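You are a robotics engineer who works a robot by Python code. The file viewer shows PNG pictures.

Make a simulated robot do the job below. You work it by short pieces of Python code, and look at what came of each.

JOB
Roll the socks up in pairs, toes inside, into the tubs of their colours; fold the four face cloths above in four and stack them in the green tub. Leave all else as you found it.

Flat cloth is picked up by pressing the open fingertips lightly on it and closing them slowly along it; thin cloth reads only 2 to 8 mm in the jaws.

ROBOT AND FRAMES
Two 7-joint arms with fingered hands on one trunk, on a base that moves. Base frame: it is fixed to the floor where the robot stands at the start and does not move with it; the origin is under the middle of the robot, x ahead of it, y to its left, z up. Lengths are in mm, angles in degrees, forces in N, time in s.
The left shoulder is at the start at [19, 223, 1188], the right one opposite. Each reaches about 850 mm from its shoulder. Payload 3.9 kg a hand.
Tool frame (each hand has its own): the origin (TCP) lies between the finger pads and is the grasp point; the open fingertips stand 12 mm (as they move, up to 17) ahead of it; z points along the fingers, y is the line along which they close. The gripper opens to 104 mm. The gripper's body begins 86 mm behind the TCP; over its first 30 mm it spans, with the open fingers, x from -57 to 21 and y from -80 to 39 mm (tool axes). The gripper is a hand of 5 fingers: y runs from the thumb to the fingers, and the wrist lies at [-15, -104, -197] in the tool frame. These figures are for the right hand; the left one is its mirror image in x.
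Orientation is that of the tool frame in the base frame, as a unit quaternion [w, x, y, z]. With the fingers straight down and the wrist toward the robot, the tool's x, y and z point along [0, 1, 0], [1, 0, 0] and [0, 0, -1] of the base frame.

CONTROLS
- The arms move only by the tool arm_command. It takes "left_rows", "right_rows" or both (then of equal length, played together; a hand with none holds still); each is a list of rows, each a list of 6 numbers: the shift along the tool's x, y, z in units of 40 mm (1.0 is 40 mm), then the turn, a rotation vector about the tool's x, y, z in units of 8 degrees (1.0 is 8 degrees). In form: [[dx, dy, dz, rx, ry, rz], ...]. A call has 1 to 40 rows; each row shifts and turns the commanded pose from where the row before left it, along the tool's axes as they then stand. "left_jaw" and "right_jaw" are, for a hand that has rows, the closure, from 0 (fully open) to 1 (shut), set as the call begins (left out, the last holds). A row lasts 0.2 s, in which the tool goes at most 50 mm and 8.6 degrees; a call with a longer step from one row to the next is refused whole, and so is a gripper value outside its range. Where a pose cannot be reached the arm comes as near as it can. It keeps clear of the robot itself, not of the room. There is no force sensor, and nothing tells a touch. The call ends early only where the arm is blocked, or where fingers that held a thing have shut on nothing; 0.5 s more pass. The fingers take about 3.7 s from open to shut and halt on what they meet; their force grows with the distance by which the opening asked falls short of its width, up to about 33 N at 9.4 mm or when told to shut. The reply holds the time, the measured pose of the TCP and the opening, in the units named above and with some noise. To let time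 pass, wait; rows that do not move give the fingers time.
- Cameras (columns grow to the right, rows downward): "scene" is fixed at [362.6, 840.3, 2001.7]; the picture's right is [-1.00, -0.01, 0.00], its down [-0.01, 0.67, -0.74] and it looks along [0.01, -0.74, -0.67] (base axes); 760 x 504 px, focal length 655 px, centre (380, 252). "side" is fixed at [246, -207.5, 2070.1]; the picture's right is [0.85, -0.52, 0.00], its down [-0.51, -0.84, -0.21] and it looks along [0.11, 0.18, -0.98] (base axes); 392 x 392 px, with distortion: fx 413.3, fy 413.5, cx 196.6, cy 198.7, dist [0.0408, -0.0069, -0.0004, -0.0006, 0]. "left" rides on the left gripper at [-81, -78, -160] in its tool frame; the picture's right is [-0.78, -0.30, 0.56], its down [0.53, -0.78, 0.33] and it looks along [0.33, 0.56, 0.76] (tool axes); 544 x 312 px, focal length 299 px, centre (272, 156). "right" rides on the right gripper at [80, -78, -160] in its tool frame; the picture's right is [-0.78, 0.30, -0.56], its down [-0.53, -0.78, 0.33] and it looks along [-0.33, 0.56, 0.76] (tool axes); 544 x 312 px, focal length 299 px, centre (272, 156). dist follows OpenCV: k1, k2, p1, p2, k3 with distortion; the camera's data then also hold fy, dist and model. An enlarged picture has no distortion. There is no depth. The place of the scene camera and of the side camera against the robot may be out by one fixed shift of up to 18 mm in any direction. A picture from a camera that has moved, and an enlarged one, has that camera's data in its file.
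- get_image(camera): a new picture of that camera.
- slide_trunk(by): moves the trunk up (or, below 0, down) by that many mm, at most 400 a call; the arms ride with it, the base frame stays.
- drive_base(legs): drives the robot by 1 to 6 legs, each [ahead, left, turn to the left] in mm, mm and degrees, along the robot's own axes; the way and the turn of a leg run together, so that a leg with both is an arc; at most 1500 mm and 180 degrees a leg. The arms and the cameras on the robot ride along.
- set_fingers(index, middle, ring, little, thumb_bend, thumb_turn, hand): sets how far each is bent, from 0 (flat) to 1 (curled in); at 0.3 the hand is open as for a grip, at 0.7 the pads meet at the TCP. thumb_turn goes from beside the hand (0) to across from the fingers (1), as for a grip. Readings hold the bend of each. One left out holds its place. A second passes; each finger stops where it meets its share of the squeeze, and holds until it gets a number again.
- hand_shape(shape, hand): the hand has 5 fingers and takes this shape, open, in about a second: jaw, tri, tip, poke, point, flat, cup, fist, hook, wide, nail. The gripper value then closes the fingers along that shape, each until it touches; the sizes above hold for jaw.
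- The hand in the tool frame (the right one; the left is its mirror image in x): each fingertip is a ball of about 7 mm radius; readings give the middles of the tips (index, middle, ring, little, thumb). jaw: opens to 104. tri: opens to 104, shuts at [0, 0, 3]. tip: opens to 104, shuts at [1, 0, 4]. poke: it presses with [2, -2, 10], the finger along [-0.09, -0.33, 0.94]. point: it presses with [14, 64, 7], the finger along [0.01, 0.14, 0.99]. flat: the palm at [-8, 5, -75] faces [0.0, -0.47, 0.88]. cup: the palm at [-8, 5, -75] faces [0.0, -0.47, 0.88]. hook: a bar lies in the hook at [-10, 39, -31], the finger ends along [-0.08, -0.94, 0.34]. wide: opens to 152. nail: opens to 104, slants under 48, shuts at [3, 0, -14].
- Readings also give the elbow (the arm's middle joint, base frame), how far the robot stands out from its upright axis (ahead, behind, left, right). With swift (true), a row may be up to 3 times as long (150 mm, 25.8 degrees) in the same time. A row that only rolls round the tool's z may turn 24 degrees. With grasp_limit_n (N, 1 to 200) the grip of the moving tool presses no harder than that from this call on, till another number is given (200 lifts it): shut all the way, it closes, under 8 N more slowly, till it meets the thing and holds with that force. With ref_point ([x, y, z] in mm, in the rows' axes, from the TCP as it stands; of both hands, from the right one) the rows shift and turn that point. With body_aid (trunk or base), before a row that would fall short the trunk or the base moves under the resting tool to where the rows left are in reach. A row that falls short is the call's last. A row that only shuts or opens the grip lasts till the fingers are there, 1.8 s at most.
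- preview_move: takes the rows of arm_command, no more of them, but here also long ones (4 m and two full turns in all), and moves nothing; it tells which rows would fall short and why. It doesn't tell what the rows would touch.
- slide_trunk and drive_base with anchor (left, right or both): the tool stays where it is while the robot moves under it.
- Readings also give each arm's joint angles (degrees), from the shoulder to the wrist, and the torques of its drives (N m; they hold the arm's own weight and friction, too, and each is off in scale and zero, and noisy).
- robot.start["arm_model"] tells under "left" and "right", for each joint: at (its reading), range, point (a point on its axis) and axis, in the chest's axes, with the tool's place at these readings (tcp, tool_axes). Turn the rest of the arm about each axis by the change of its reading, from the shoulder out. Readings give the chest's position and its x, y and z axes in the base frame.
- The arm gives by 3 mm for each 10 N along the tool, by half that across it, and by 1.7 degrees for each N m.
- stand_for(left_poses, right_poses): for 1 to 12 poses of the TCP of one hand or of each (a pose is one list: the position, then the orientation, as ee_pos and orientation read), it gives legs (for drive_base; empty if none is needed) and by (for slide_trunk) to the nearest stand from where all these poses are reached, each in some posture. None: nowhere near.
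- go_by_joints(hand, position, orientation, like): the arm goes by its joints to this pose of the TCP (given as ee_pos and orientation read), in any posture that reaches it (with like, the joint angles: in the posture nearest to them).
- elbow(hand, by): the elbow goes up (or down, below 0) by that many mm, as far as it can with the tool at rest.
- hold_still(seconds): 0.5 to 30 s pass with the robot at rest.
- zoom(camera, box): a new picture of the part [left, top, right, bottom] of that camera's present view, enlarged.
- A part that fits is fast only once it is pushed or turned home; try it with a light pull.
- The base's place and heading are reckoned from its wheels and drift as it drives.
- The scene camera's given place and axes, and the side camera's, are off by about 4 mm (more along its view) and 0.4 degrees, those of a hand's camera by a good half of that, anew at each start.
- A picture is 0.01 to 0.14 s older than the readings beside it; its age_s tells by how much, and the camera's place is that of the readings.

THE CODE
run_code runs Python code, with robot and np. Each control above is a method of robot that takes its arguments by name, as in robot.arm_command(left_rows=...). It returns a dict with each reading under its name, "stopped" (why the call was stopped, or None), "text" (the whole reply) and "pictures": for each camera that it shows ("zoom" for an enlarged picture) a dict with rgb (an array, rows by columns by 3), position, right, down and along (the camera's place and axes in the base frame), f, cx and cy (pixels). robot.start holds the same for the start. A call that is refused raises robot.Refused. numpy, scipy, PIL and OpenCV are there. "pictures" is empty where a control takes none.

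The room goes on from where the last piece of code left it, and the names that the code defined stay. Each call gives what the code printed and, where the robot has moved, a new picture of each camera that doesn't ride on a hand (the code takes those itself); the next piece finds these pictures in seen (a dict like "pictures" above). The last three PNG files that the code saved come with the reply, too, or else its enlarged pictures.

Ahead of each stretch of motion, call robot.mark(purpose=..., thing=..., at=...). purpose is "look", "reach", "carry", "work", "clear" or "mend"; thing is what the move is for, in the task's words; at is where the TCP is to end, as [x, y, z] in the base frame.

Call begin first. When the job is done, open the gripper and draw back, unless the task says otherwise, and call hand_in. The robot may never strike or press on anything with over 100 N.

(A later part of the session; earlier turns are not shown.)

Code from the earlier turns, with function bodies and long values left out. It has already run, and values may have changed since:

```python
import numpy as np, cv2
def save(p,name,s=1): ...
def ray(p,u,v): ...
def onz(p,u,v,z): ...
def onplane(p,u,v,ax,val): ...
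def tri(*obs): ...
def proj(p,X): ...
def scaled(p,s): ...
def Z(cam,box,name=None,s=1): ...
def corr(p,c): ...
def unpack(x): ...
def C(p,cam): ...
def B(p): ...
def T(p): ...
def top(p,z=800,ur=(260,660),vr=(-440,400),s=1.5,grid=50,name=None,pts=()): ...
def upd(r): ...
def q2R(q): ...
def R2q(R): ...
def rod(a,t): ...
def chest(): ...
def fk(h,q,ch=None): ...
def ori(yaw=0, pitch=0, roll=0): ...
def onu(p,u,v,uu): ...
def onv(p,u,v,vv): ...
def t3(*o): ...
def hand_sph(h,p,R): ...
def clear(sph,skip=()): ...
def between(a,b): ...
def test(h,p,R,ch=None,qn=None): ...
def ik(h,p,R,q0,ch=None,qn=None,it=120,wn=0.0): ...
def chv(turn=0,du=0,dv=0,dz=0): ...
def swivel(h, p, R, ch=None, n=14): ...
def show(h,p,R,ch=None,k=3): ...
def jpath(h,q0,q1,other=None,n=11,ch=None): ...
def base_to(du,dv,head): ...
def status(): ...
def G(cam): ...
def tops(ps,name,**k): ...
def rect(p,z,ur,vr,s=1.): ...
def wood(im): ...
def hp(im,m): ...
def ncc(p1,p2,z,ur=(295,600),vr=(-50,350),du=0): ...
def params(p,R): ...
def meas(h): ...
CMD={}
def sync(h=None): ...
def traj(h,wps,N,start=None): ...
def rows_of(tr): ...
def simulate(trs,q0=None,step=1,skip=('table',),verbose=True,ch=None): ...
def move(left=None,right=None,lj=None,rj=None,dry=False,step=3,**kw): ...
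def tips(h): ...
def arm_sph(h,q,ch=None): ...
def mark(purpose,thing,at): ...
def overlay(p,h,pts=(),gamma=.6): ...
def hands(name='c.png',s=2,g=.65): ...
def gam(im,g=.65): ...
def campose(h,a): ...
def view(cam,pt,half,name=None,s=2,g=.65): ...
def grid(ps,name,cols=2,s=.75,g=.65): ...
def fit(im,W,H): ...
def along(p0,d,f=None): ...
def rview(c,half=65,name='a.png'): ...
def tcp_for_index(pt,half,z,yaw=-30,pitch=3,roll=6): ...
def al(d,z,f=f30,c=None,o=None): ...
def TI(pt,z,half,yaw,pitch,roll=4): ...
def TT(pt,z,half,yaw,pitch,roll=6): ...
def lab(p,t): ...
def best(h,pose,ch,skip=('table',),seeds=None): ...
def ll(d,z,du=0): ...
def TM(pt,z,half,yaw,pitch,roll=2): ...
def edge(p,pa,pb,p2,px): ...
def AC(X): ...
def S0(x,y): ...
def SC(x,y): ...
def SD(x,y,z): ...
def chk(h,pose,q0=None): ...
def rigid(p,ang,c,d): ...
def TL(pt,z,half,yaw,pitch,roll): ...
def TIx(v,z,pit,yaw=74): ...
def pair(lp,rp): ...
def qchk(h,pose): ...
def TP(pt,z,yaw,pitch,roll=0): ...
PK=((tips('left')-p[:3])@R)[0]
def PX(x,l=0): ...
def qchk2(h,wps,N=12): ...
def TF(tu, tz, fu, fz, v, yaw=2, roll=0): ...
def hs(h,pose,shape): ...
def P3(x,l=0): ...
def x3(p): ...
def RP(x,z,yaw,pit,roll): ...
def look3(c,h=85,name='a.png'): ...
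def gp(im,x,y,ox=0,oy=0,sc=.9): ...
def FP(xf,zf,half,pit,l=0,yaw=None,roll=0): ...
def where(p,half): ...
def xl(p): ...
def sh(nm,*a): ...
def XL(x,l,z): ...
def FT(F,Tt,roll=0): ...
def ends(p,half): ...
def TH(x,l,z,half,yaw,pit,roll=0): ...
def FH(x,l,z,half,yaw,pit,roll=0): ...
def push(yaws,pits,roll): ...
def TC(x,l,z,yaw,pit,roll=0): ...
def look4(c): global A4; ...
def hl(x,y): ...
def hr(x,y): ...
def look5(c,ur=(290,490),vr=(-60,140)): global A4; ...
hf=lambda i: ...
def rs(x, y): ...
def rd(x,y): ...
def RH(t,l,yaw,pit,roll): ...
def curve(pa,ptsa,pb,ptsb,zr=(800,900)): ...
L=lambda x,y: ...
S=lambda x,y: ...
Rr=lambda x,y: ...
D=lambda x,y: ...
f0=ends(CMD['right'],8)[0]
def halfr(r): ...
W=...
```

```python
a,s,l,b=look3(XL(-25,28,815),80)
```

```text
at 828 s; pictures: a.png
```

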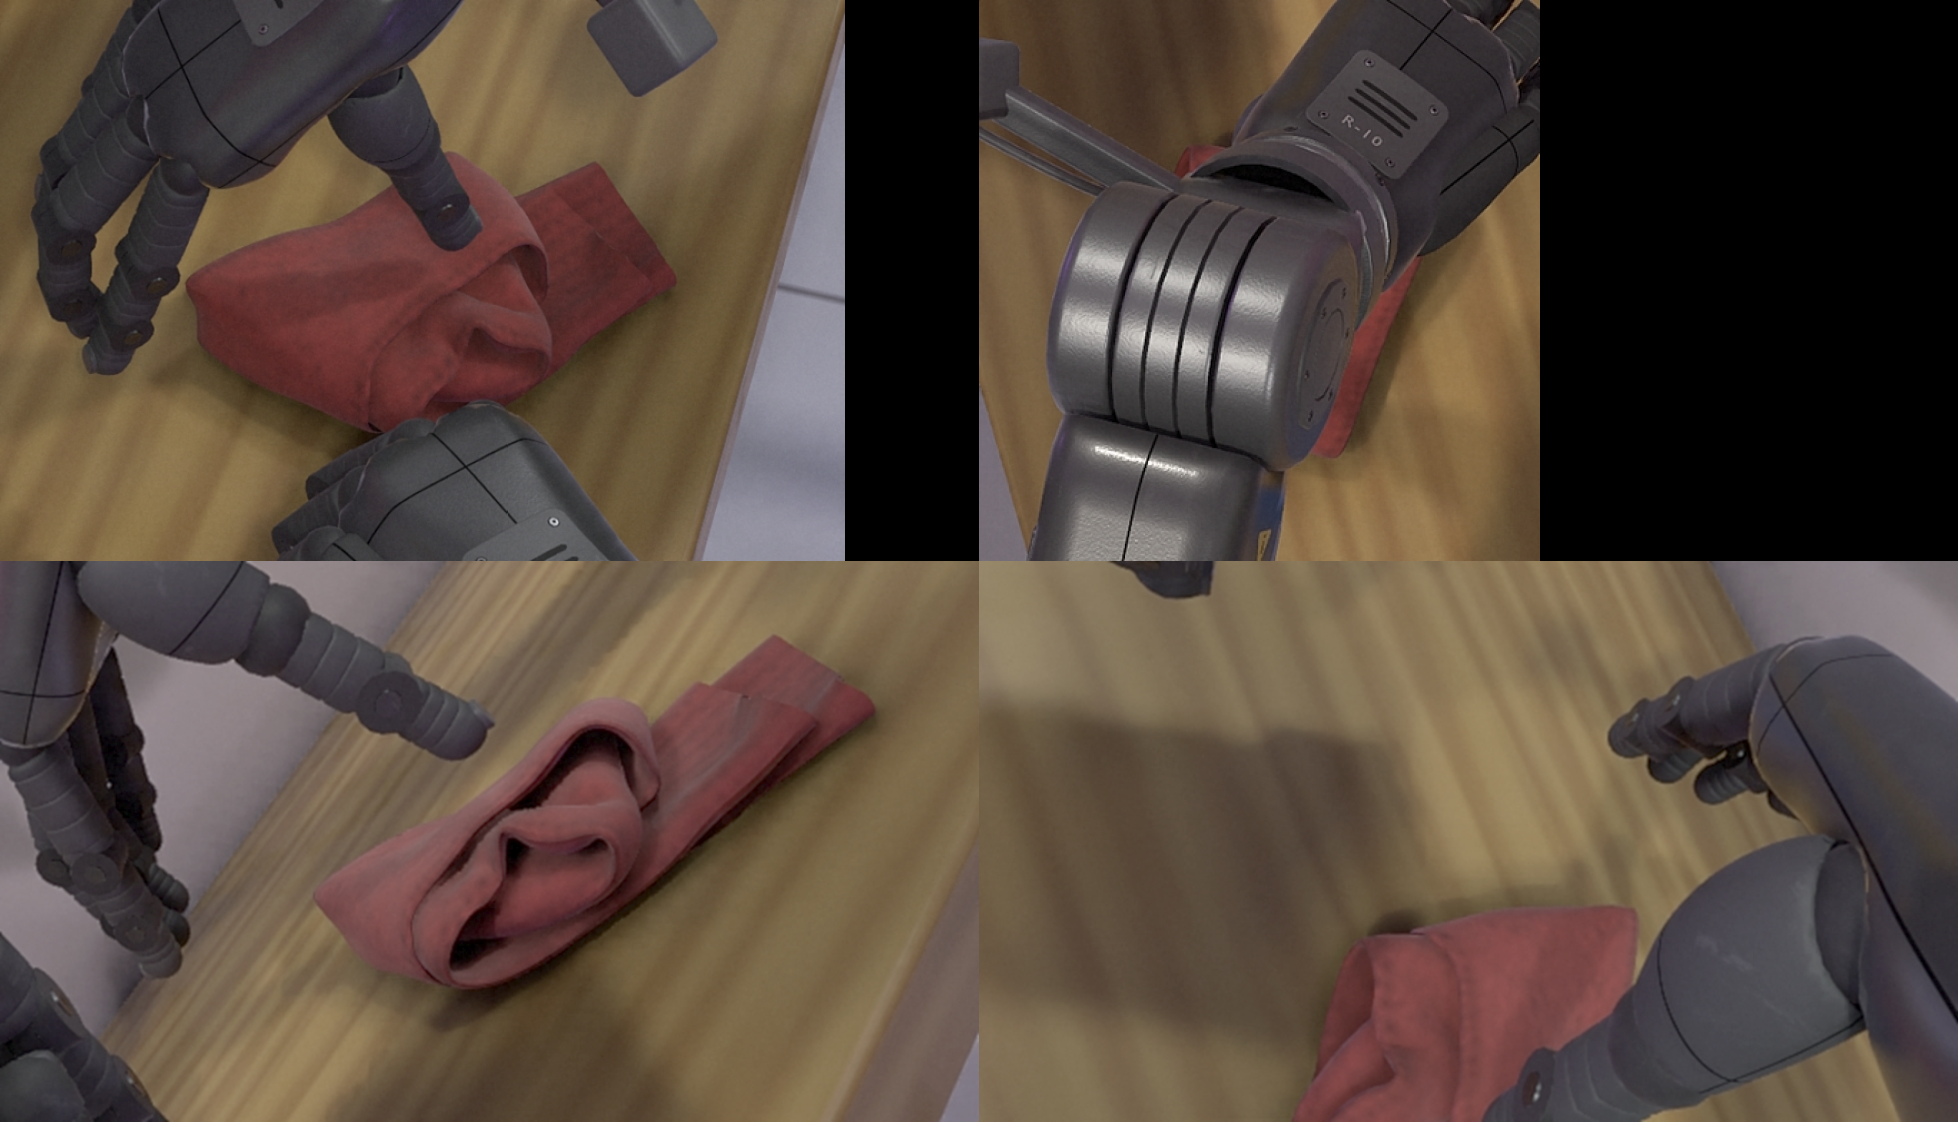

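```python
sh('cuffA near',S(676,280),L(874,708))
sh('cuffA far',S(597,163),L(775,636))
sh('cuffB near',S(650,290),L(817,723))
sh('cuffB far',S(552,192),L(696,684))
sh('fold far',S(188,285),Rr(1634,910),L(314,895))
sh('fold nearA',S(372,427),Rr(1420,930),L(425,968))
sh('B kink',S(475,325),L(503,835))
for e,p in curve(a,[S(455,285),S(490,258),S(525,245),S(540,258),S(547,290)],l,[L(500,815),L(535,775),L(570,737),L(605,724),L(635,745),L(655,790),L(645,805)]): print('A edge',xl(p),round(e,1))
for e,p in curve(a,[S(510,340),S(540,350),S(545,368),S(530,390)],l,[L(503,835),L(560,840),L(600,836),L(614,860),L(605,895),L(560,925),L(500,938)]): print('B edge',xl(p),round(e,1))
print('A nose far',[xl(T(onz(*S(455,153),z))) for z in (825,835,845)])
print([xl(p) for p in tips('right')])
```

```text
cuffA near [315.  28. 810.] [-97.  64. 810.] [1.4, 1.4]
cuffA far [351. -11. 812.] [-101.   11.  812.] [1.7, 1.7]
cuffB near [321.  37. 816.] [-86.  66. 816.] [2.2, 2.2]
cuffB far [361.   8. 817.] [-80.  17. 817.] [1.9, 1.9]
fold far [464.  78. 826.] [ 41. -11. 826.] [4.3, 2.3, 2.2]
fold nearA [396. 106. 815.] [ 15.  58. 815.] [6.1, 3.1, 3.6]
B kink [367.  80. 838.] [-23.  62. 838.] [2.1, 2.1]
A edge [-25.  44. 834.] 6.6
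A edge [-38.  44. 838.] 0.8
A edge [-60.  30. 816.] 0.7
A edge [-59.  41. 820.] 0.6
A edge [-55.  51. 818.] 0.2
B edge [-38.  56. 810.] 0.4
B edge [-40.  71. 820.] 1.0
B edge [-37.  78. 822.] 0.8
B edge [-29.  83. 822.] 0.6
A nose far [array([-56.,  -7., 825.]), array([-52.,  -0., 835.]), array([-48.,   7., 845.])]
[array([ 85.,  20., 854.]), array([ 83.,   3., 854.]), array([ 81., -14., 858.]), array([ 77., -29., 876.]), array([-28.,  33., 856.])]
at 828 s; pictures: none, as the robot has not moved
```

```python
print([j['range'] for j in robot.start['arm_model']['right']['joints']] if 'joints' in robot.start['arm_model']['right'] else robot.start['arm_model']['right'].keys())
print([xl(p) for p in tips('left')])
for yaw,pit,rl in ((-42,32,9),(-42,40,0),(-50,42,0),(-35,42,-5),(-42,48,0)):
    PL=TP(XL(-74,56,0)[:2],807,yaw,pit,rl)
    for PR in (TH(-69,30,820,57.5,40,-5,0),TH(-30,28,820,45,40,-5,0),TH(0,27,820,35,40,-5,0)):
        print((yaw,pit,rl),np.round(PR),between(hs('left',PL,'poke'),hs('right',PR,'open')))
```

```text
dict_keys(['at', 'range', 'point', 'axis', 'slides', 'tcp', 'tool_axes'])
[array([ 61., 144., 870.]), array([ 63., 175., 911.]), array([ 78., 184., 918.]), array([ 88., 189., 924.]), array([ 50., 170., 905.])]
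(-42, 32, 9) [403.  62. 818.  40.  -5.   0.] (13, 'pip', 'thm')
(-42, 32, 9) [422.  81. 819.  40.  -5.   0.] (22, 'pip', 'thm')
(-42, 32, 9) [435.  96. 820.  40.  -5.   0.] (32, 'pip', 'thm')
(-42, 40, 0) [403.  62. 818.  40.  -5.   0.] (17, 'pip', 'thm')
(-42, 40, 0) [422.  81. 819.  40.  -5.   0.] (24, 'pip', 'thm')
(-42, 40, 0) [435.  96. 820.  40.  -5.   0.] (33, 'pip', 'thm')
(-50, 42, 0) [403.  62. 818.  40.  -5.   0.] (16, 'pip', 'thm')
(-50, 42, 0) [422.  81. 819.  40.  -5.   0.] (21, 'pip', 'thm')
(-50, 42, 0) [435.  96. 820.  40.  -5.   0.] (28, 'pip', 'thm')
(-35, 42, -5) [403.  62. 818.  40.  -5.   0.] (19, 'pip', 'thm')
(-35, 42, -5) [422.  81. 819.  40.  -5.   0.] (27, 'pip', 'thm')
(-35, 42, -5) [435.  96. 820.  40.  -5.   0.] (37, 'pip', 'thm')
(-42, 48, 0) [403.  62. 818.  40.  -5.   0.] (23, 'pip', 'thm')
(-42, 48, 0) [422.  81. 819.  40.  -5.   0.] (30, 'pip', 'thm')
(-42, 48, 0) [435.  96. 820.  40.  -5.   0.] (39, 'pip', 'thm')
at 828 s; pictures: none, as the robot has not moved
```

```python
print(robot.start['arm_model']['right']['range'])
PL=TP(XL(-75,55,0)[:2],807,-40,43,-3)
WL=[(4,TP(XL(-25,125,0)[:2],868,-42,37,4)),(7,TP(XL(-70,78,0)[:2],850,-41,42,-1)),(9,TP(XL(-75,58,0)[:2],826,-40,43,-3)),(12,PL)]
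PR=TH(-70,29,821,57.5,41,-5,0)
WR=[(5,TH(-68,29,853,57.5,40,-3,0)),(8,TH(-72,29,838,57.5,41,-5,0)),(12,PR)]
print(ends(PR,57.5))
trs=move(left=WL,right=WR,dry=True,step=2)
print([between(hs('left',trs['left'][i],'poke'),hs('right',trs['right'][i],'open')) for i in range(0,13,2)])
```

```text
[[-66.0, 170.0], [-23.0, 147.0], [-147.0, 147.0], [2.0, 144.0], [-164.0, 164.0], [-115.0, 115.0], [-172.0, 172.0]]
[array([ 44.,  17., 811.]), array([-70.,  29., 821.])]
max step 28.8 2.5
 0 l [ 31  51 -69 130 -14 -43  57] e0 [(56, 'tray', 'fore'), (112, 'lowcloth', 'lit')] | r [ 48  30 -59 107  40 -70  26] e0 [(53, 'lowcloth', 'palm'), (65, 'shelf', 'wrist')] | (67, 'fm', 'kn')
 2 l [ 27  47 -70 132 -20 -44  58] e0 [(61, 'tray', 'fore'), (105, 'ltable', 'fore')] | r [ 47  32 -59 109  41 -70  25] e0 [(59, 'lowcloth', 'palm'), (65, 'shelf', 'wrist')] | (71, 'fm', 'palm')
 4 l [ 22  40 -71 130 -27 -44  59] e0 [(69, 'tray', 'fore'), (92, 'ltable', 'elb')] | r [ 46  35 -59 111  43 -71  23] e0 [(67, 'shelf', 'wrist'), (69, 'lowcloth', 'palm')] | (56, 'fm', 'thb')
 6 l [ 20  32 -71 123 -33 -40  62] e0 [(65, 'tray', 'fore'), (72, 'ltable', 'fore')] | r [ 46  36 -59 111  45 -71  22] e0 [(67, 'shelf', 'wrist'), (74, 'lowcloth', 'palm')] | (27, 'fm', 'thb')
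 8 l [ 18  27 -70 116 -38 -34  66] e0 [(57, 'ltable', 'fore'), (68, 'tray', 'fore')] | r [ 46  35 -60 110  45 -71  21] e0 [(68, 'shelf', 'wrist'), (81, 'lowcloth', 'heel')] | (11, 'fm', 'thb')
10 l [ 16  25 -68 110 -43 -30  69] e0 [(50, 'ltable', 'fore'), (71, 'tray', 'fore')] | r [ 45  35 -61 109  44 -69  21] e0 [(71, 'shelf', 'wrist'), (85, 'lowcloth', 'heel')] | (8, 'fm', 'thm')
12 l [ 15  24 -67 108 -45 -28  71] e0 [(49, 'ltable', 'fore'), (74, 'tray', 'fore')] | r [ 45  35 -61 108  43 -68  20] e0 [(73, 'shelf', 'wrist'), (88, 'lowcloth', 'heel')] | (6, 'fm', 'thm')
every row is in reach
left fingertips at the last pose, as now bent (base frame): [[331.0, -48.0, 803.0], [321.0, -9.0, 836.0], [330.0, 6.0, 839.0], [338.0, 17.0, 842.0], [311.0, -21.0, 833.0]]
right fingertips at the last pose, as now bent (base frame): [[450.0, -17.0, 810.0], [458.0, -32.0, 810.0], [467.0, -47.0, 814.0], [473.0, -61.0, 832.0], [351.0, -72.0, 822.0]]
[(85, 'pip', 'kn'), (78, 'kn', 'cam'), (68, 'kn', 'cam'), (44, 'pip', 'thb'), (26, 'pip', 'thb'), (19, 'pip', 'thm'), (19, 'pip', 'thm')]
at 828 s; pictures: scene, side
```

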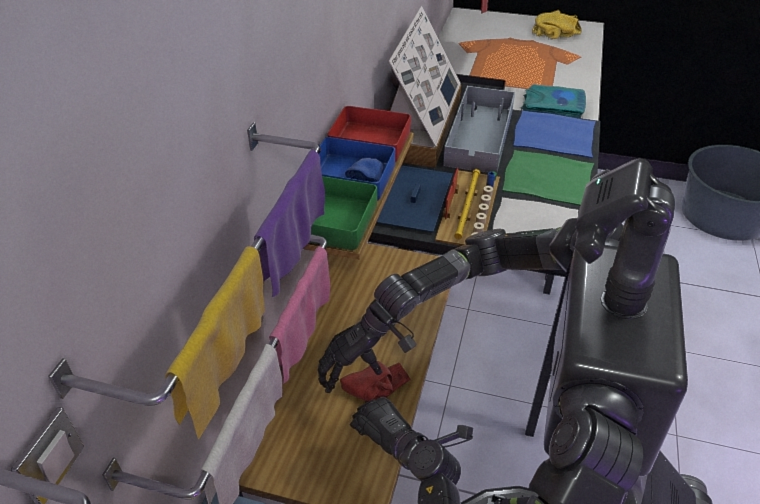

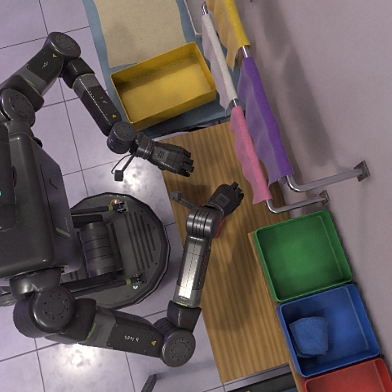

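```python
m=meas('left');Rm=T(ori(*m[3:]).T).T;PKr=Rm.T@(tips('left')[0]-m[:3]);print(PK,PKr.round(1))
def TPr(pt,z,yaw,pitch,roll=0):
    R=T(ori(yaw,pitch,roll).T).T;p=np.array([pt[0],pt[1],z])-R@PKr;return list(p)+[yaw,pitch,roll]
PL=TPr(XL(-76,57,0)[:2],810.5,-40,43,-3)
WL=[(4,TPr(XL(-25,130,0)[:2],868,-42,37,4)),(7,TPr(XL(-70,82,0)[:2],850,-41,42,-1)),(9,TPr(XL(-76,61,0)[:2],828,-40,43,-3)),(12,PL)]
PR=TH(-69,27,821,57.5,49,-4,0)
WR=[(5,TH(-68,27,853,57.5,46,-3,0)),(8,TH(-71,27,838,57.5,49,-4,0)),(12,PR)]
print(ends(PR,57.5))
trs=move(left=WL,right=WR,dry=True,step=3)
print([between(hs('left',trs['left'][i],'poke'),hs('right',trs['right'][i],'open')) for i in range(0,13,2)])
```

```text
[-0.96620907  6.98334856  4.99598635] [-2.2  0.9  2.9]
[array([ 46.,  31., 813.]), array([-69.,  27., 821.])]
max step 28.3 2.5
 0 l [ 31  51 -69 130 -14 -43  57] e0 [(56, 'tray', 'fore'), (112, 'lowcloth', 'lit')] | r [ 48  30 -59 107  40 -70  26] e0 [(53, 'lowcloth', 'palm'), (65, 'shelf', 'wrist')] | (67, 'fm', 'kn')
 3 l [ 24  44 -70 132 -23 -45  58] e0 [(66, 'tray', 'fore'), (100, 'ltable', 'fore')] | r [ 47  34 -59 110  45 -69  20] e0 [(62, 'shelf', 'wrist'), (63, 'lowcloth', 'palm')] | (66, 'fm', 'palm')
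 6 l [ 21  32 -71 124 -32 -40  62] e0 [(63, 'tray', 'fore'), (72, 'ltable', 'fore')] | r [ 47  36 -60 110  49 -69  15] e0 [(61, 'shelf', 'wrist'), (73, 'tubs', 'wrist')] | (25, 'fm', 'thb')
 9 l [ 18  25 -69 112 -39 -32  67] e0 [(51, 'ltable', 'fore'), (66, 'tray', 'fore')] | r [ 46  36 -61 109  49 -67  12] e0 [(65, 'shelf', 'wrist'), (79, 'tubs', 'wrist')] | (5, 'fm', 'thb')
12 l [ 16  24 -68 109 -43 -29  69] e0 [(48, 'ltable', 'fore'), (70, 'tray', 'fore')] | r [ 45  36 -62 107  48 -65  11] e0 [(69, 'shelf', 'wrist'), (84, 'tubs', 'wrist')] | (6, 'fm', 'thm')
every row is in reach
left fingertips at the last pose, as now bent (base frame): [[333.0, -50.0, 809.0], [323.0, -12.0, 842.0], [333.0, 3.0, 845.0], [340.0, 14.0, 848.0], [313.0, -24.0, 839.0]]
right fingertips at the last pose, as now bent (base frame): [[444.0, -5.0, 812.0], [454.0, -18.0, 812.0], [464.0, -32.0, 816.0], [472.0, -45.0, 834.0], [352.0, -73.0, 822.0]]
[(85, 'pip', 'kn'), (80, 'kn', 'cam'), (71, 'kn', 'cam'), (42, 'pip', 'thb'), (21, 'pip', 'thb'), (15, 'pip', 'thm'), (14, 'pip', 'thm')]
at 828 s; pictures: scene, side
```

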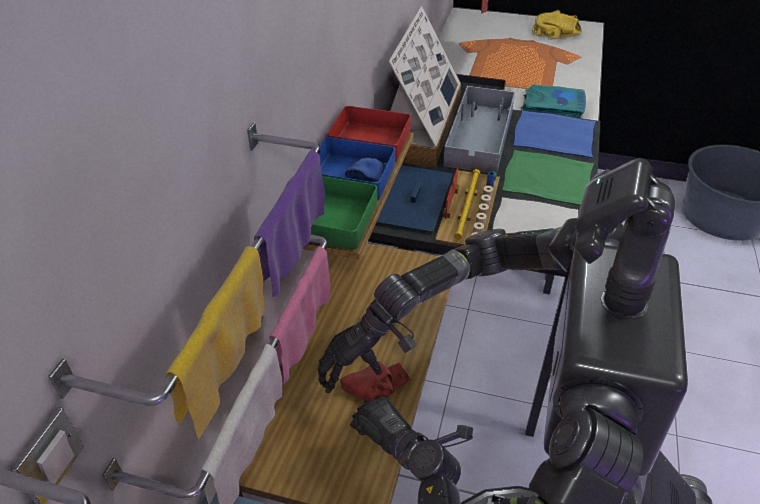

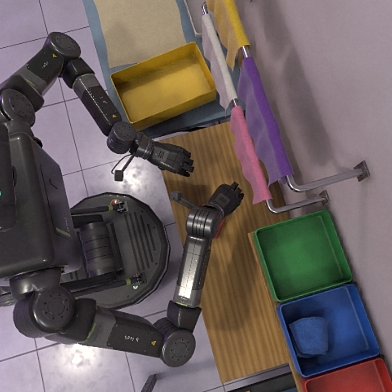

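```python
mark('reach','red sock roll',PR)
r=move(left=WL,right=WR)
print([xl(p) for p in tips('left')][0],[xl(p) for p in tips('right')])
a,s,l,b=look3(XL(-25,28,815),80)
```

```text
left at [334.2  42.  810.6 -40.3  43.1  -2.9] off [ 0.2  0.2 -1.3 -0.3  0.1  0.1] gap 0.0 elb [ 70. 475. 892.]
right at [ 3.972e+02  6.540e+01  8.207e+02  4.890e+01 -4.200e+00  1.000e-01] off [-1.8 -1.   0.5 -0.1 -0.2  0.1] gap 100.8 elb [ 184. -264.  994.]
[-76.  57. 809.] [array([ 42.,  37., 813.]), array([ 43.,  21., 813.]), array([ 45.,   4., 816.]), array([ 45., -12., 835.]), array([-71.,  28., 823.])]
at 831 s; pictures: scene, side, a.png
```

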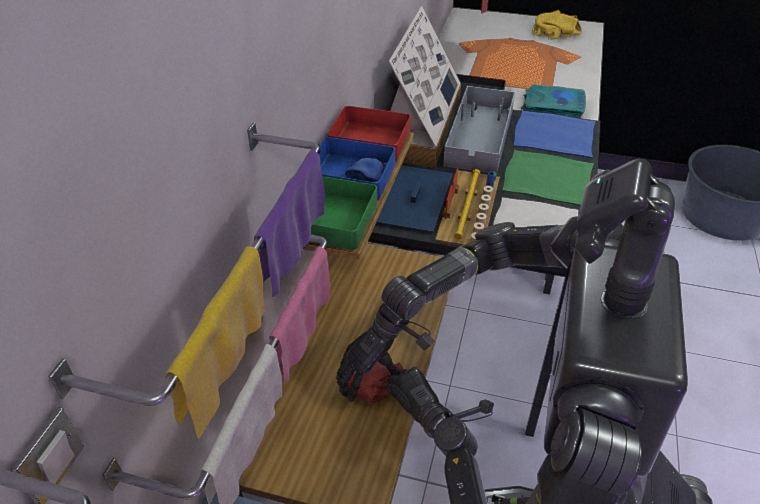

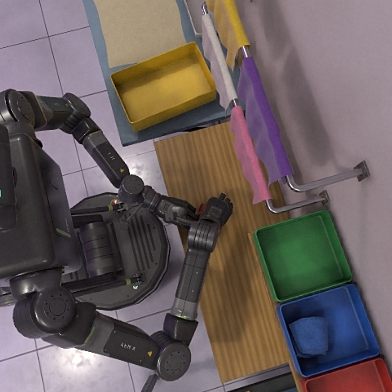

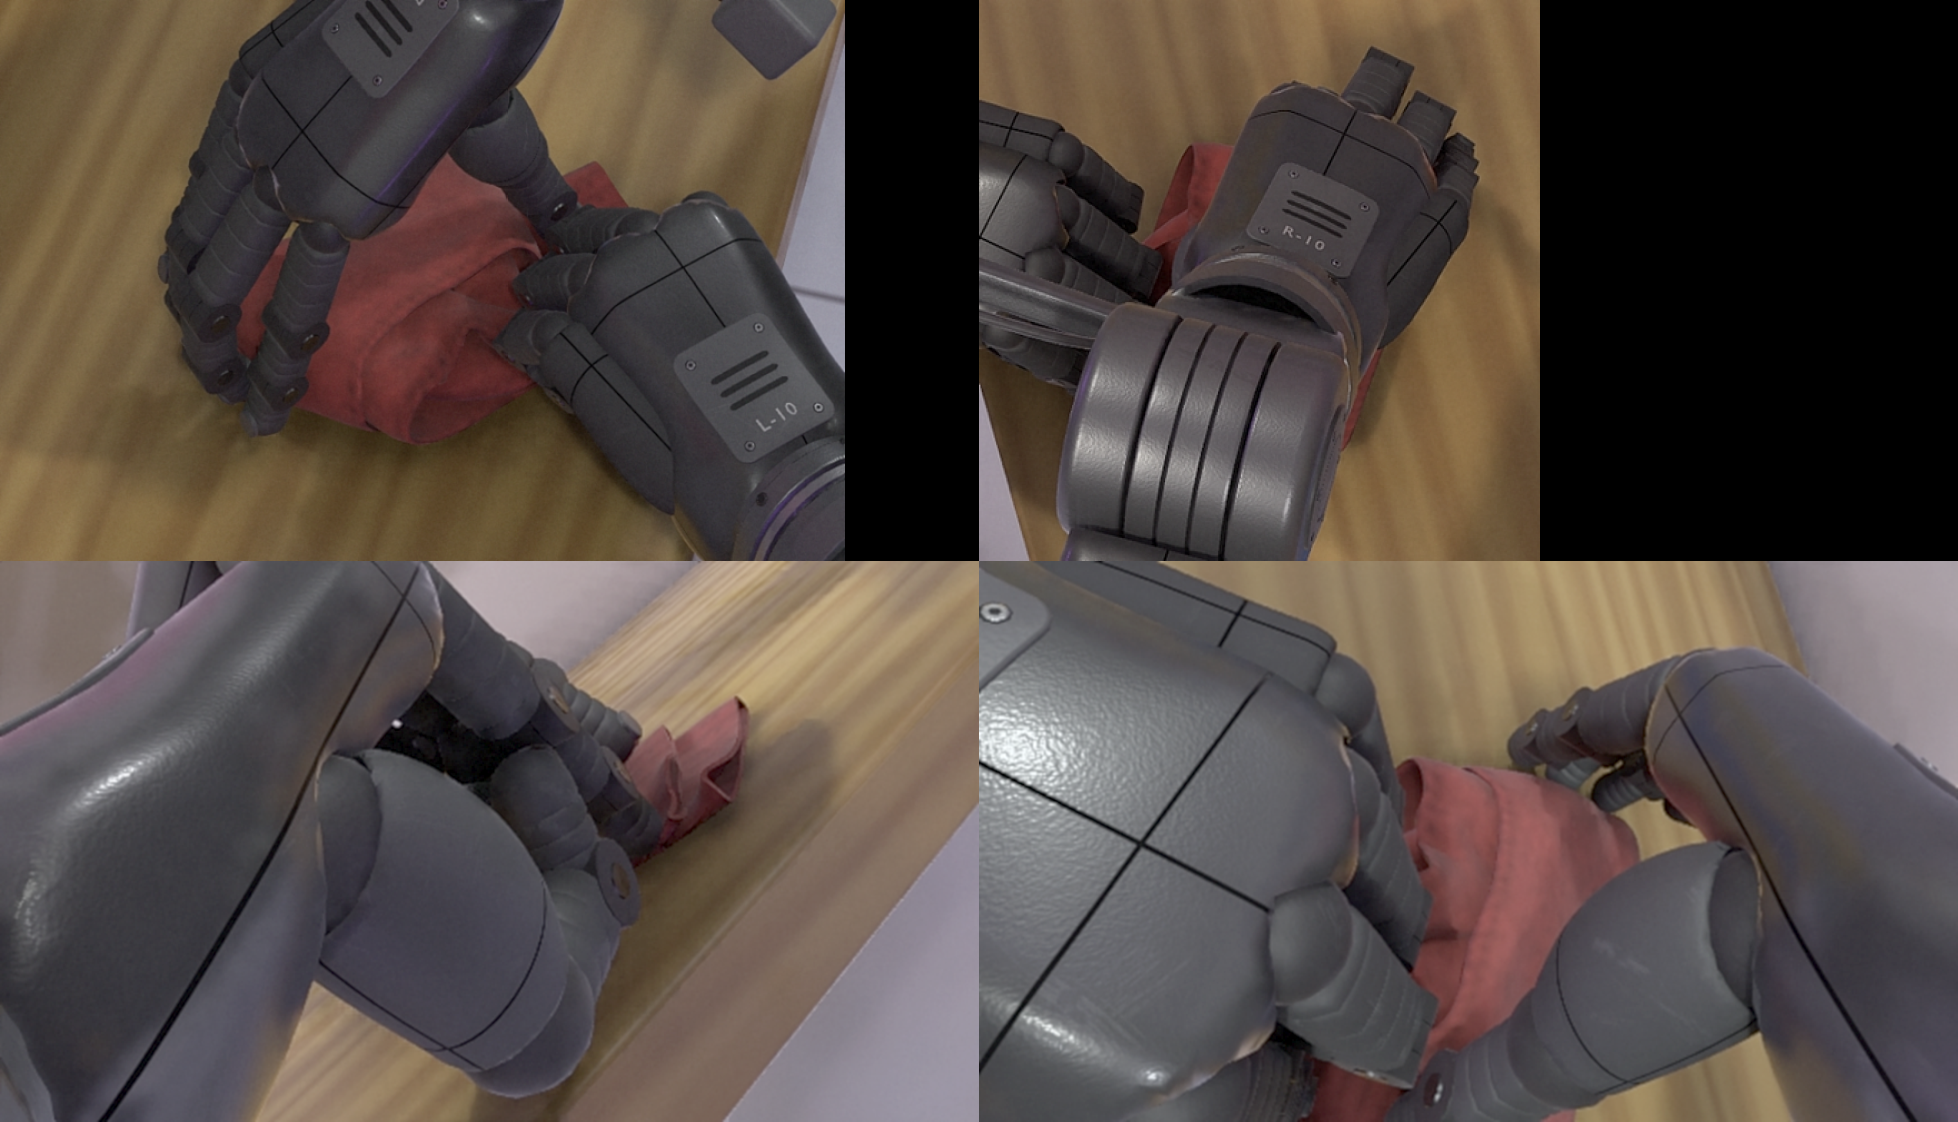

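```python
W=[(2,TH(-63,28,818.5,55,49,-3,0)),(6,TH(-44,30,817.5,47.5,48,-3,0)),(11,TH(-20,31,817.5,38,47,-4,0))]
for r_,p in W: print(ends(p,{2:55,6:47.5,11:38}[r_]))
mark('work','red sock roll',W[-1][1])
r=move(right=W,rj=0.40,grasp_limit_n=5)
print([xl(p) for p in tips('right')])
a,s,l,b=look3(XL(-5,28,820),80)
```

```text
[array([ 47.,  32., 813.]), array([-63.,  28., 818.])]
[array([ 51.,  32., 812.]), array([-44.,  30., 817.])]
[array([ 56.,  31., 812.]), array([-20.,  31., 817.])]
right at [415.8  88.8 818.9  47.2  -4.    0. ] off [-1.9 -0.6  0.9  0.2  0.   0. ] gap 47.5 elb [ 199. -239.  989.]
[array([ 48.,  38., 814.]), array([ 48.,  21., 813.]), array([ 42.,   4., 818.]), array([ 46., -10., 829.]), array([-16.,  32., 818.])]
at 834 s; pictures: scene, side, a.png
```

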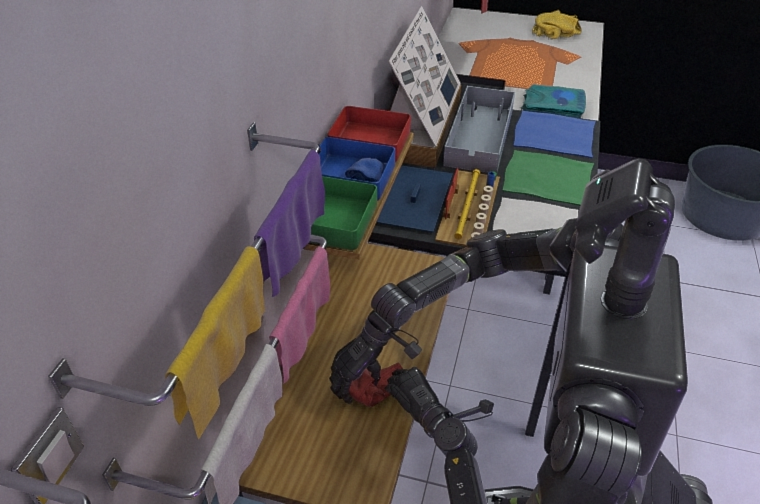

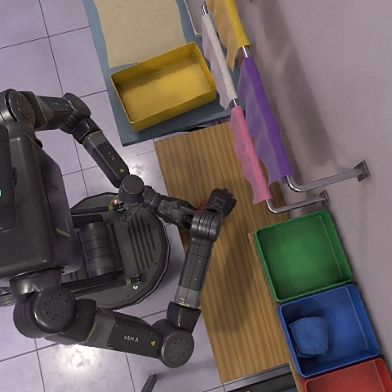

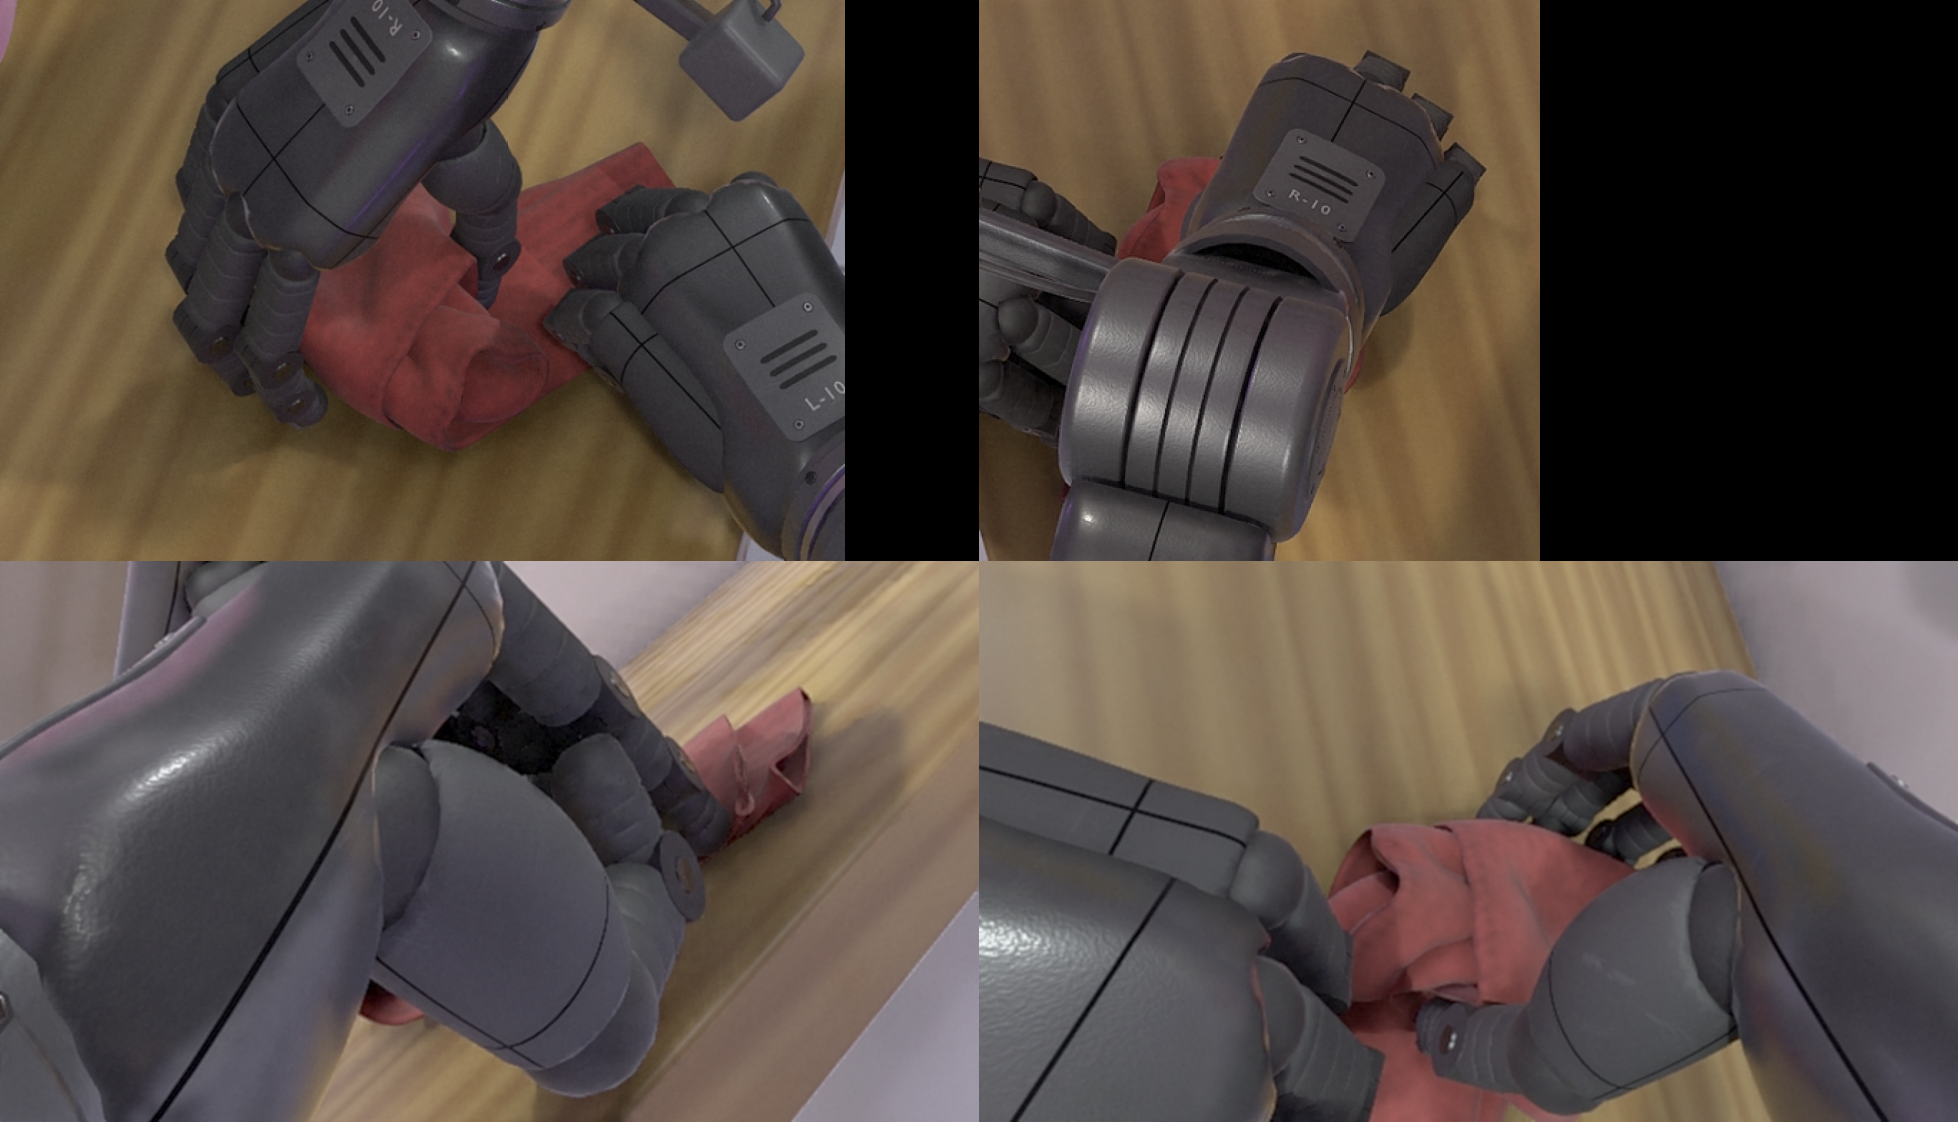

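```python
v1=view('scene',XL(5,45,822),55,name='b.png',s=2,g=.55)
v2=view('right',XL(5,45,822),50,name='c.png',s=2,g=.55)
sh('B fold near',S(452,447),Rr(1365,828),D(1168,160))
sh('A fold near',S(385,420),Rr(1445,828))
sh('A nose near',S(475,265),Rr(1478,1000))
```

```text
B fold near [384. 122. 813.] [ 19.  78. 813.] [4.1, 3.6, 0.5]
A fold near [408. 118. 815.] [ 32.  58. 815.] [5.0, 5.0]
A nose near [390.  71. 840.] [-14.  39. 840.] [3.6, 3.6]
at 834 s; pictures: b.png, c.png
```

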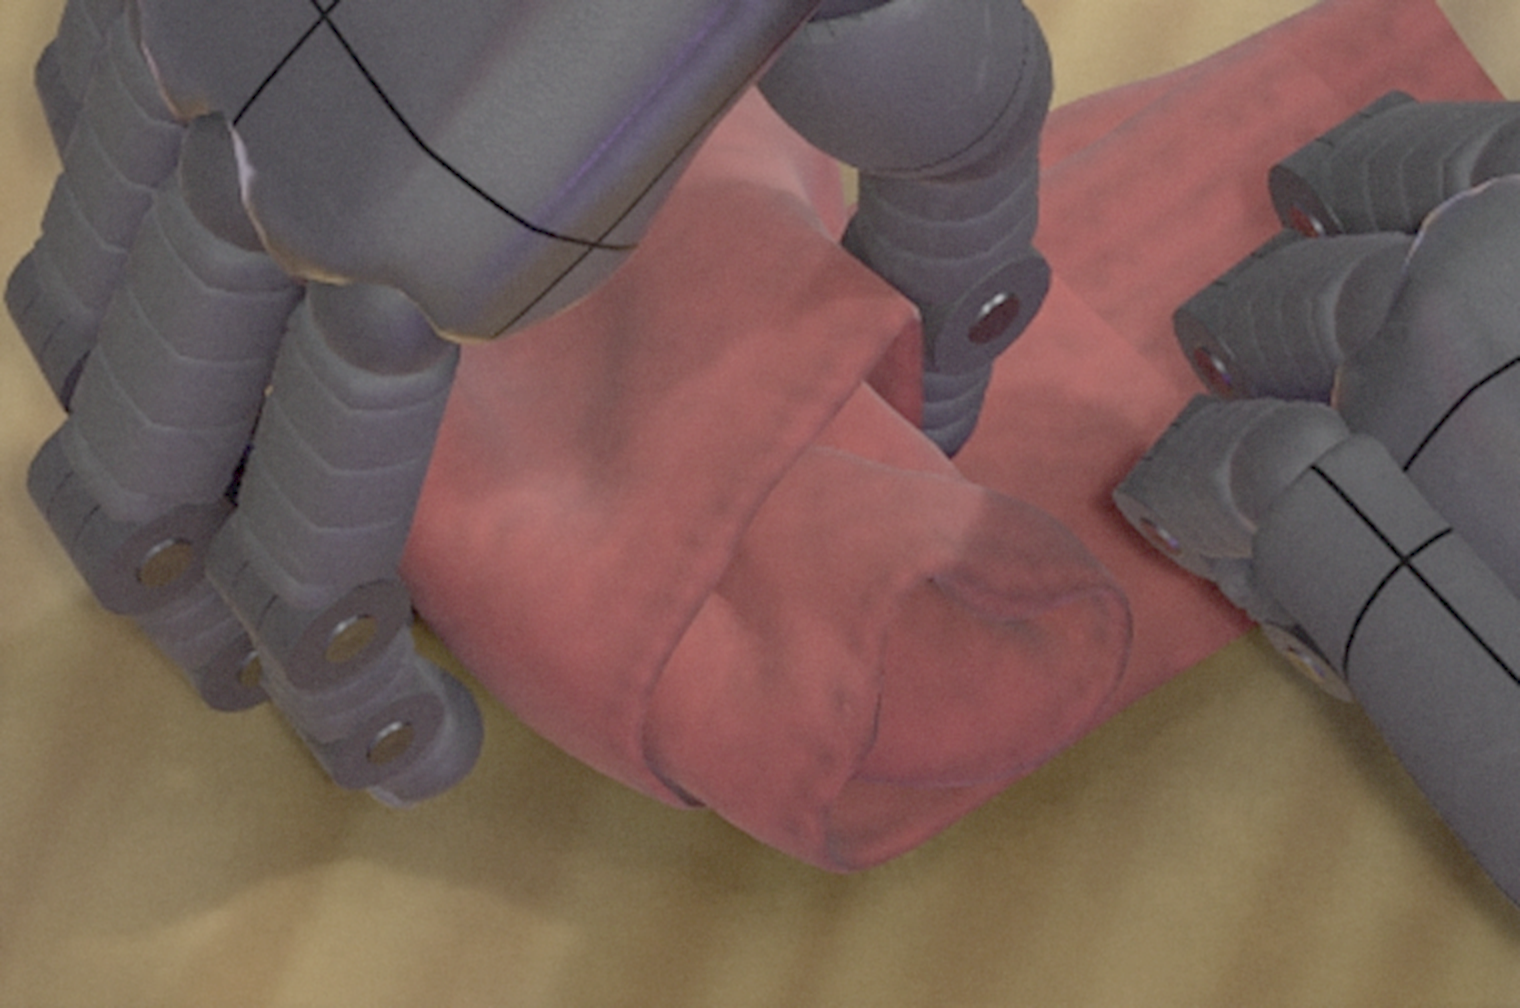

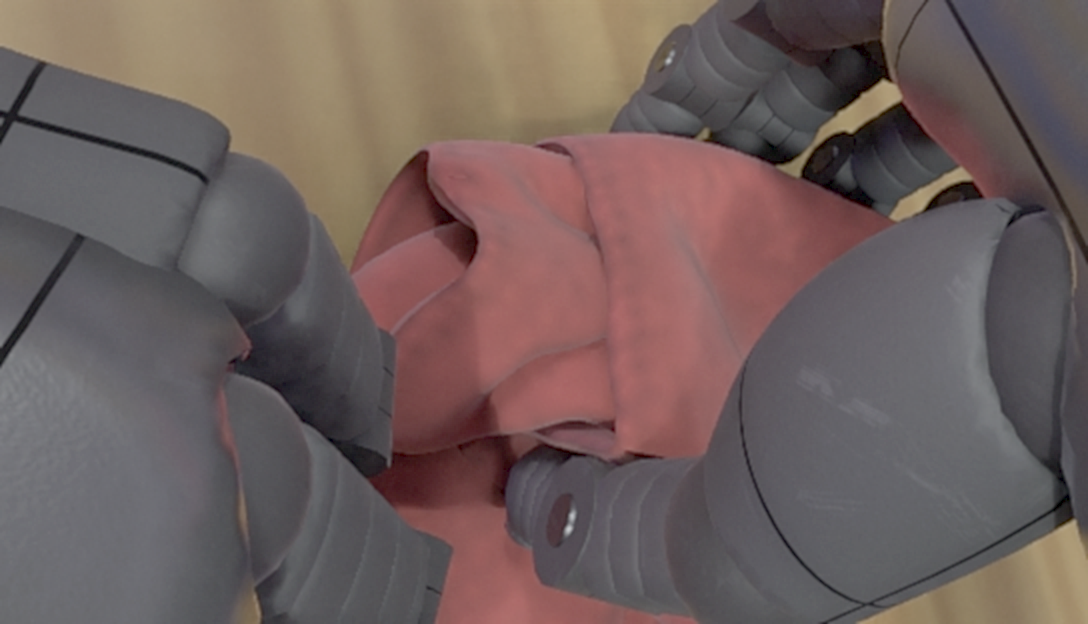

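```python
for nm,px in (('far1',S(640,143)),('far2',S(522,192)),('near1',S(590,372)),('near2',S(470,440))): print(nm,[xl(T(onz(*px,z))) for z in (805,815)])
W=[(2,TH(-14,31,818,28,48,6,0)),(5,TH(-11,32,818,22,50,24,0)),(7,TH(-10,32,818.5,19,51,35,0))]
for (r_,p),h_ in zip(W,(28,22,19)): print(ends(p,h_))
trs=move(right=W,dry=True,step=2)
print([between(hs('left',CMD['left'],'poke'),hs('right',trs['right'][i],'shut')) for i in range(0,8)])
```

```text
far1 [array([-100.,    6.,  805.]), array([-96.,  13., 815.])]
far2 [array([-56.,   3., 805.]), array([-52.,  10., 815.])]
near1 [array([-37.,  75., 805.]), array([-33.,  81., 815.])]
near2 [array([  9.,  77., 805.]), array([ 12.,  83., 815.])]
[array([ 42.,  32., 824.]), array([-14.,  31., 818.])]
[array([ 29.,  34., 836.]), array([-11.,  32., 818.])]
[array([ 21.,  34., 840.]), array([-10.,  32., 818.])]
max step 4.6 7.0
 0 r [ 47  30 -62 102  46 -66  13] e0 [(67, 'shelf', 'wrist'), (74, 'lowcloth', 'flange')] | (2, 'lit', 'thb')
 2 r [ 41  36 -59 108  43 -55  12] e0 [(82, 'shelf', 'wrist'), (90, 'lowcloth', 'heel')] | (-1, 'fm', 'thb')
 4 r [ 34  41 -57 111  41 -39  10] e0 [(106, 'lowcloth', 'palm'), (114, 'shelf', 'wrist')] | (-3, 'fm', 'thb')
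 6 r [ 28  45 -56 110  41 -20   5] e0 [(115, 'lowcloth', 'kn'), (142, 'rtable', 'elb')] | (-13, 'fm', 'thb')
 7 r [ 27  46 -57 109  42 -13   4] e0 [(118, 'lowcloth', 'kn'), (140, 'rtable', 'elb')] | (-11, 'fm', 'thb')
every row is in reach
right fingertips at the last pose, as now bent (base frame): [[431.0, -8.0, 847.0], [440.0, -22.0, 847.0], [445.0, -40.0, 847.0], [449.0, -54.0, 858.0], [391.0, -44.0, 811.0]]
[(24, 'pip', 'thm'), (22, 'pip', 'thb'), (18, 'pip', 'thm'), (15, 'pip', 'thm'), (11, 'pip', 'thb'), (7, 'pip', 'thb'), (5, 'pip', 'thb'), (5, 'pip', 'thb')]
at 834 s; pictures: scene, side
```

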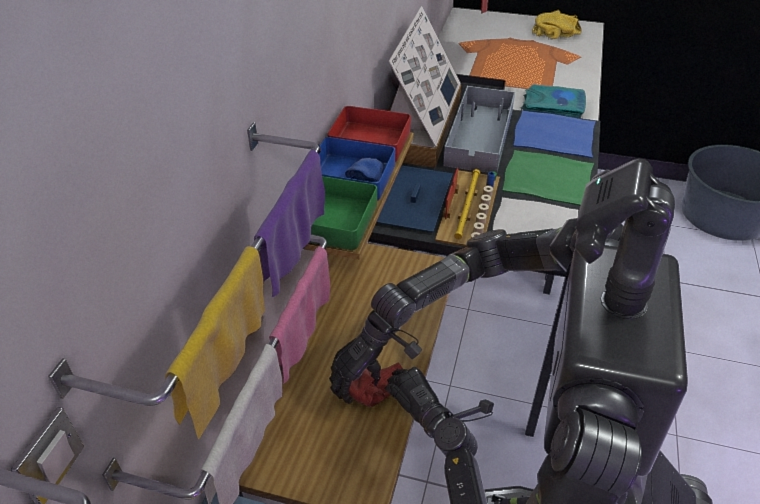

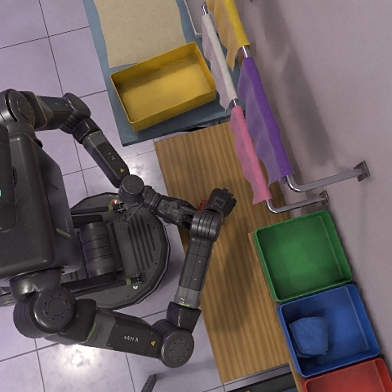

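```python
LV4=list(XL(0,142,868))+[-42,32,9]
WR=[(3,TH(-9,32,818,25.5,48,1,0)),(5,TH(-8,32,818,22,49,12,0)),(7,TH(-8,32,818,19,50,24,0)),(9,TH(-9,32,818.5,19,51,36,0))]
for (r_,p),h_ in zip(WR,(25.5,22,19,19)): print(ends(p,h_))
WL=[(3,PL),(5,TPr(XL(-77,72,0)[:2],832,-40,42,-1)),(7,TPr(XL(-50,115,0)[:2],858,-41,37,4)),(9,LV4)]
trs=move(left=WL,right=WR,dry=True,step=3)
print([between(hs('left',trs['left'][i],'poke'),hs('right',trs['right'][i],'shut')) for i in range(0,10)])
print([xl(t[:3]) for t in trs['left']])
```

```text
[array([ 42.,  33., 819.]), array([ -9.,  32., 818.])]
[array([ 35.,  34., 827.]), array([ -8.,  32., 818.])]
[array([ 27.,  34., 833.]), array([ -8.,  32., 818.])]
[array([ 22.,  34., 841.]), array([ -9.,  32., 818.])]
max step 33.5 7.5
 0 l [ 16  24 -67 109 -42 -29  69] e0 [(48, 'ltable', 'fore'), (71, 'tray', 'fore')] | r [ 47  30 -62 102  46 -66  13] e0 [(67, 'shelf', 'wrist'), (74, 'lowcloth', 'flange')] | (1, 'lit', 'thb')
 3 l [ 16  24 -67 109 -42 -29  69] e0 [(48, 'ltable', 'fore'), (71, 'tray', 'fore')] | r [ 44  33 -61 105  45 -61  12] e0 [(73, 'shelf', 'wrist'), (82, 'lowcloth', 'heel')] | (1, 'fm', 'thb')
 6 l [ 19  29 -71 122 -34 -42  60] e0 [(71, 'ltable', 'fore'), (73, 'tray', 'fore')] | r [ 34  41 -57 111  41 -39   9] e0 [(106, 'lowcloth', 'palm'), (113, 'shelf', 'wrist')] | (17, 'fm', 'palm')
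 9 l [ 25  41 -70 133 -20 -52  53] e0 [(70, 'tray', 'fore'), (92, 'ltable', 'elb')] | r [ 26  46 -57 109  42 -11   3] e0 [(118, 'lowcloth', 'kn'), (140, 'rtable', 'elb')] | (52, 'fm', 'kn')
every row is in reach
left fingertips at the last pose, as now bent (base frame): [[352.0, 60.0, 864.0], [339.0, 87.0, 905.0], [347.0, 101.0, 913.0], [353.0, 112.0, 918.0], [330.0, 75.0, 899.0]]
right fingertips at the last pose, as now bent (base frame): [[431.0, -8.0, 848.0], [441.0, -22.0, 848.0], [445.0, -40.0, 848.0], [449.0, -54.0, 859.0], [392.0, -43.0, 811.0]]
[(24, 'pip', 'thm'), (24, 'pip', 'thm'), (23, 'pip', 'thm'), (21, 'pip', 'thm'), (17, 'pip', 'thb'), (18, 'pip', 'thb'), (31, 'kn', 'cam'), (50, 'pip', 'palm'), (61, 'pip', 'kn'), (68, 'pip', 'kn')]
[array([-74.,  60., 812.]), array([-74.,  60., 812.]), array([-74.,  60., 812.]), array([-74.,  60., 812.]), array([-75.,  65., 820.]), array([-75.,  75., 833.]), array([-66.,  94., 848.]), array([-48., 118., 860.]), array([-19., 134., 865.]), array([  0., 142., 868.])]
at 834 s; pictures: scene, side
```

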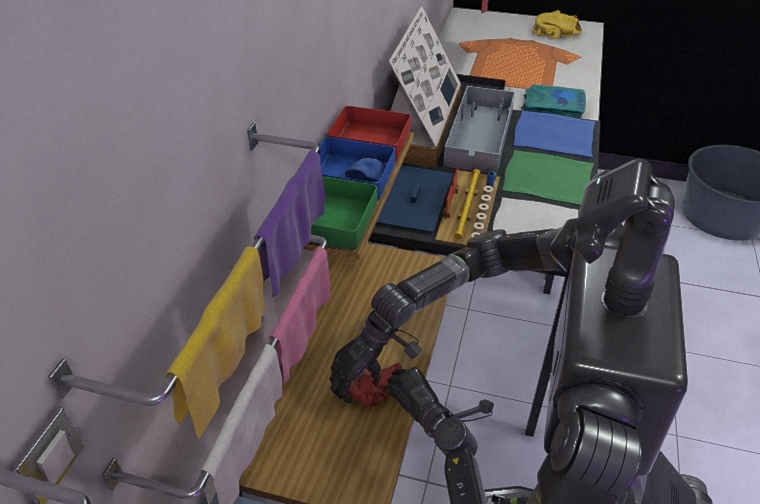

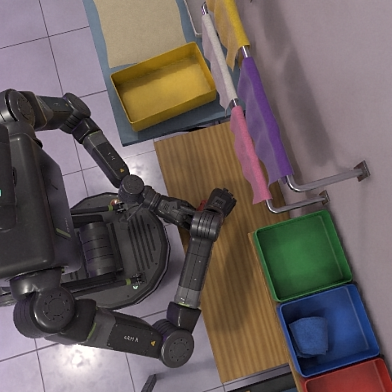

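```python
mark('work','red sock roll',WR[-1][1])
r=move(left=WL,right=WR,rj=0.76,grasp_limit_n=5)
print([xl(p) for p in tips('right')])
a,s,l,b=look3(XL(-20,32,822),80)
```

```text
left at [324.9 152.3 866.6 -42.5  32.2   9.1] off [ 0.8  0.5 -1.4 -0.5  0.2  0.1] gap 0.0 elb [ 98. 565. 958.]
right at [ 4.052e+02  8.120e+01  8.324e+02  5.120e+01  3.590e+01 -2.000e-01] off [-1.7  0.5  0.1  0.2 -0.1 -0.2] gap 22.1 elb [  94. -311.  974.]
[array([ 18.,  41., 840.]), array([ 20.,  25., 839.]), array([ 16.,   7., 840.]), array([ 12.,  -8., 851.]), array([-10.,  34., 820.])]
at 837 s; pictures: scene, side, a.png
```

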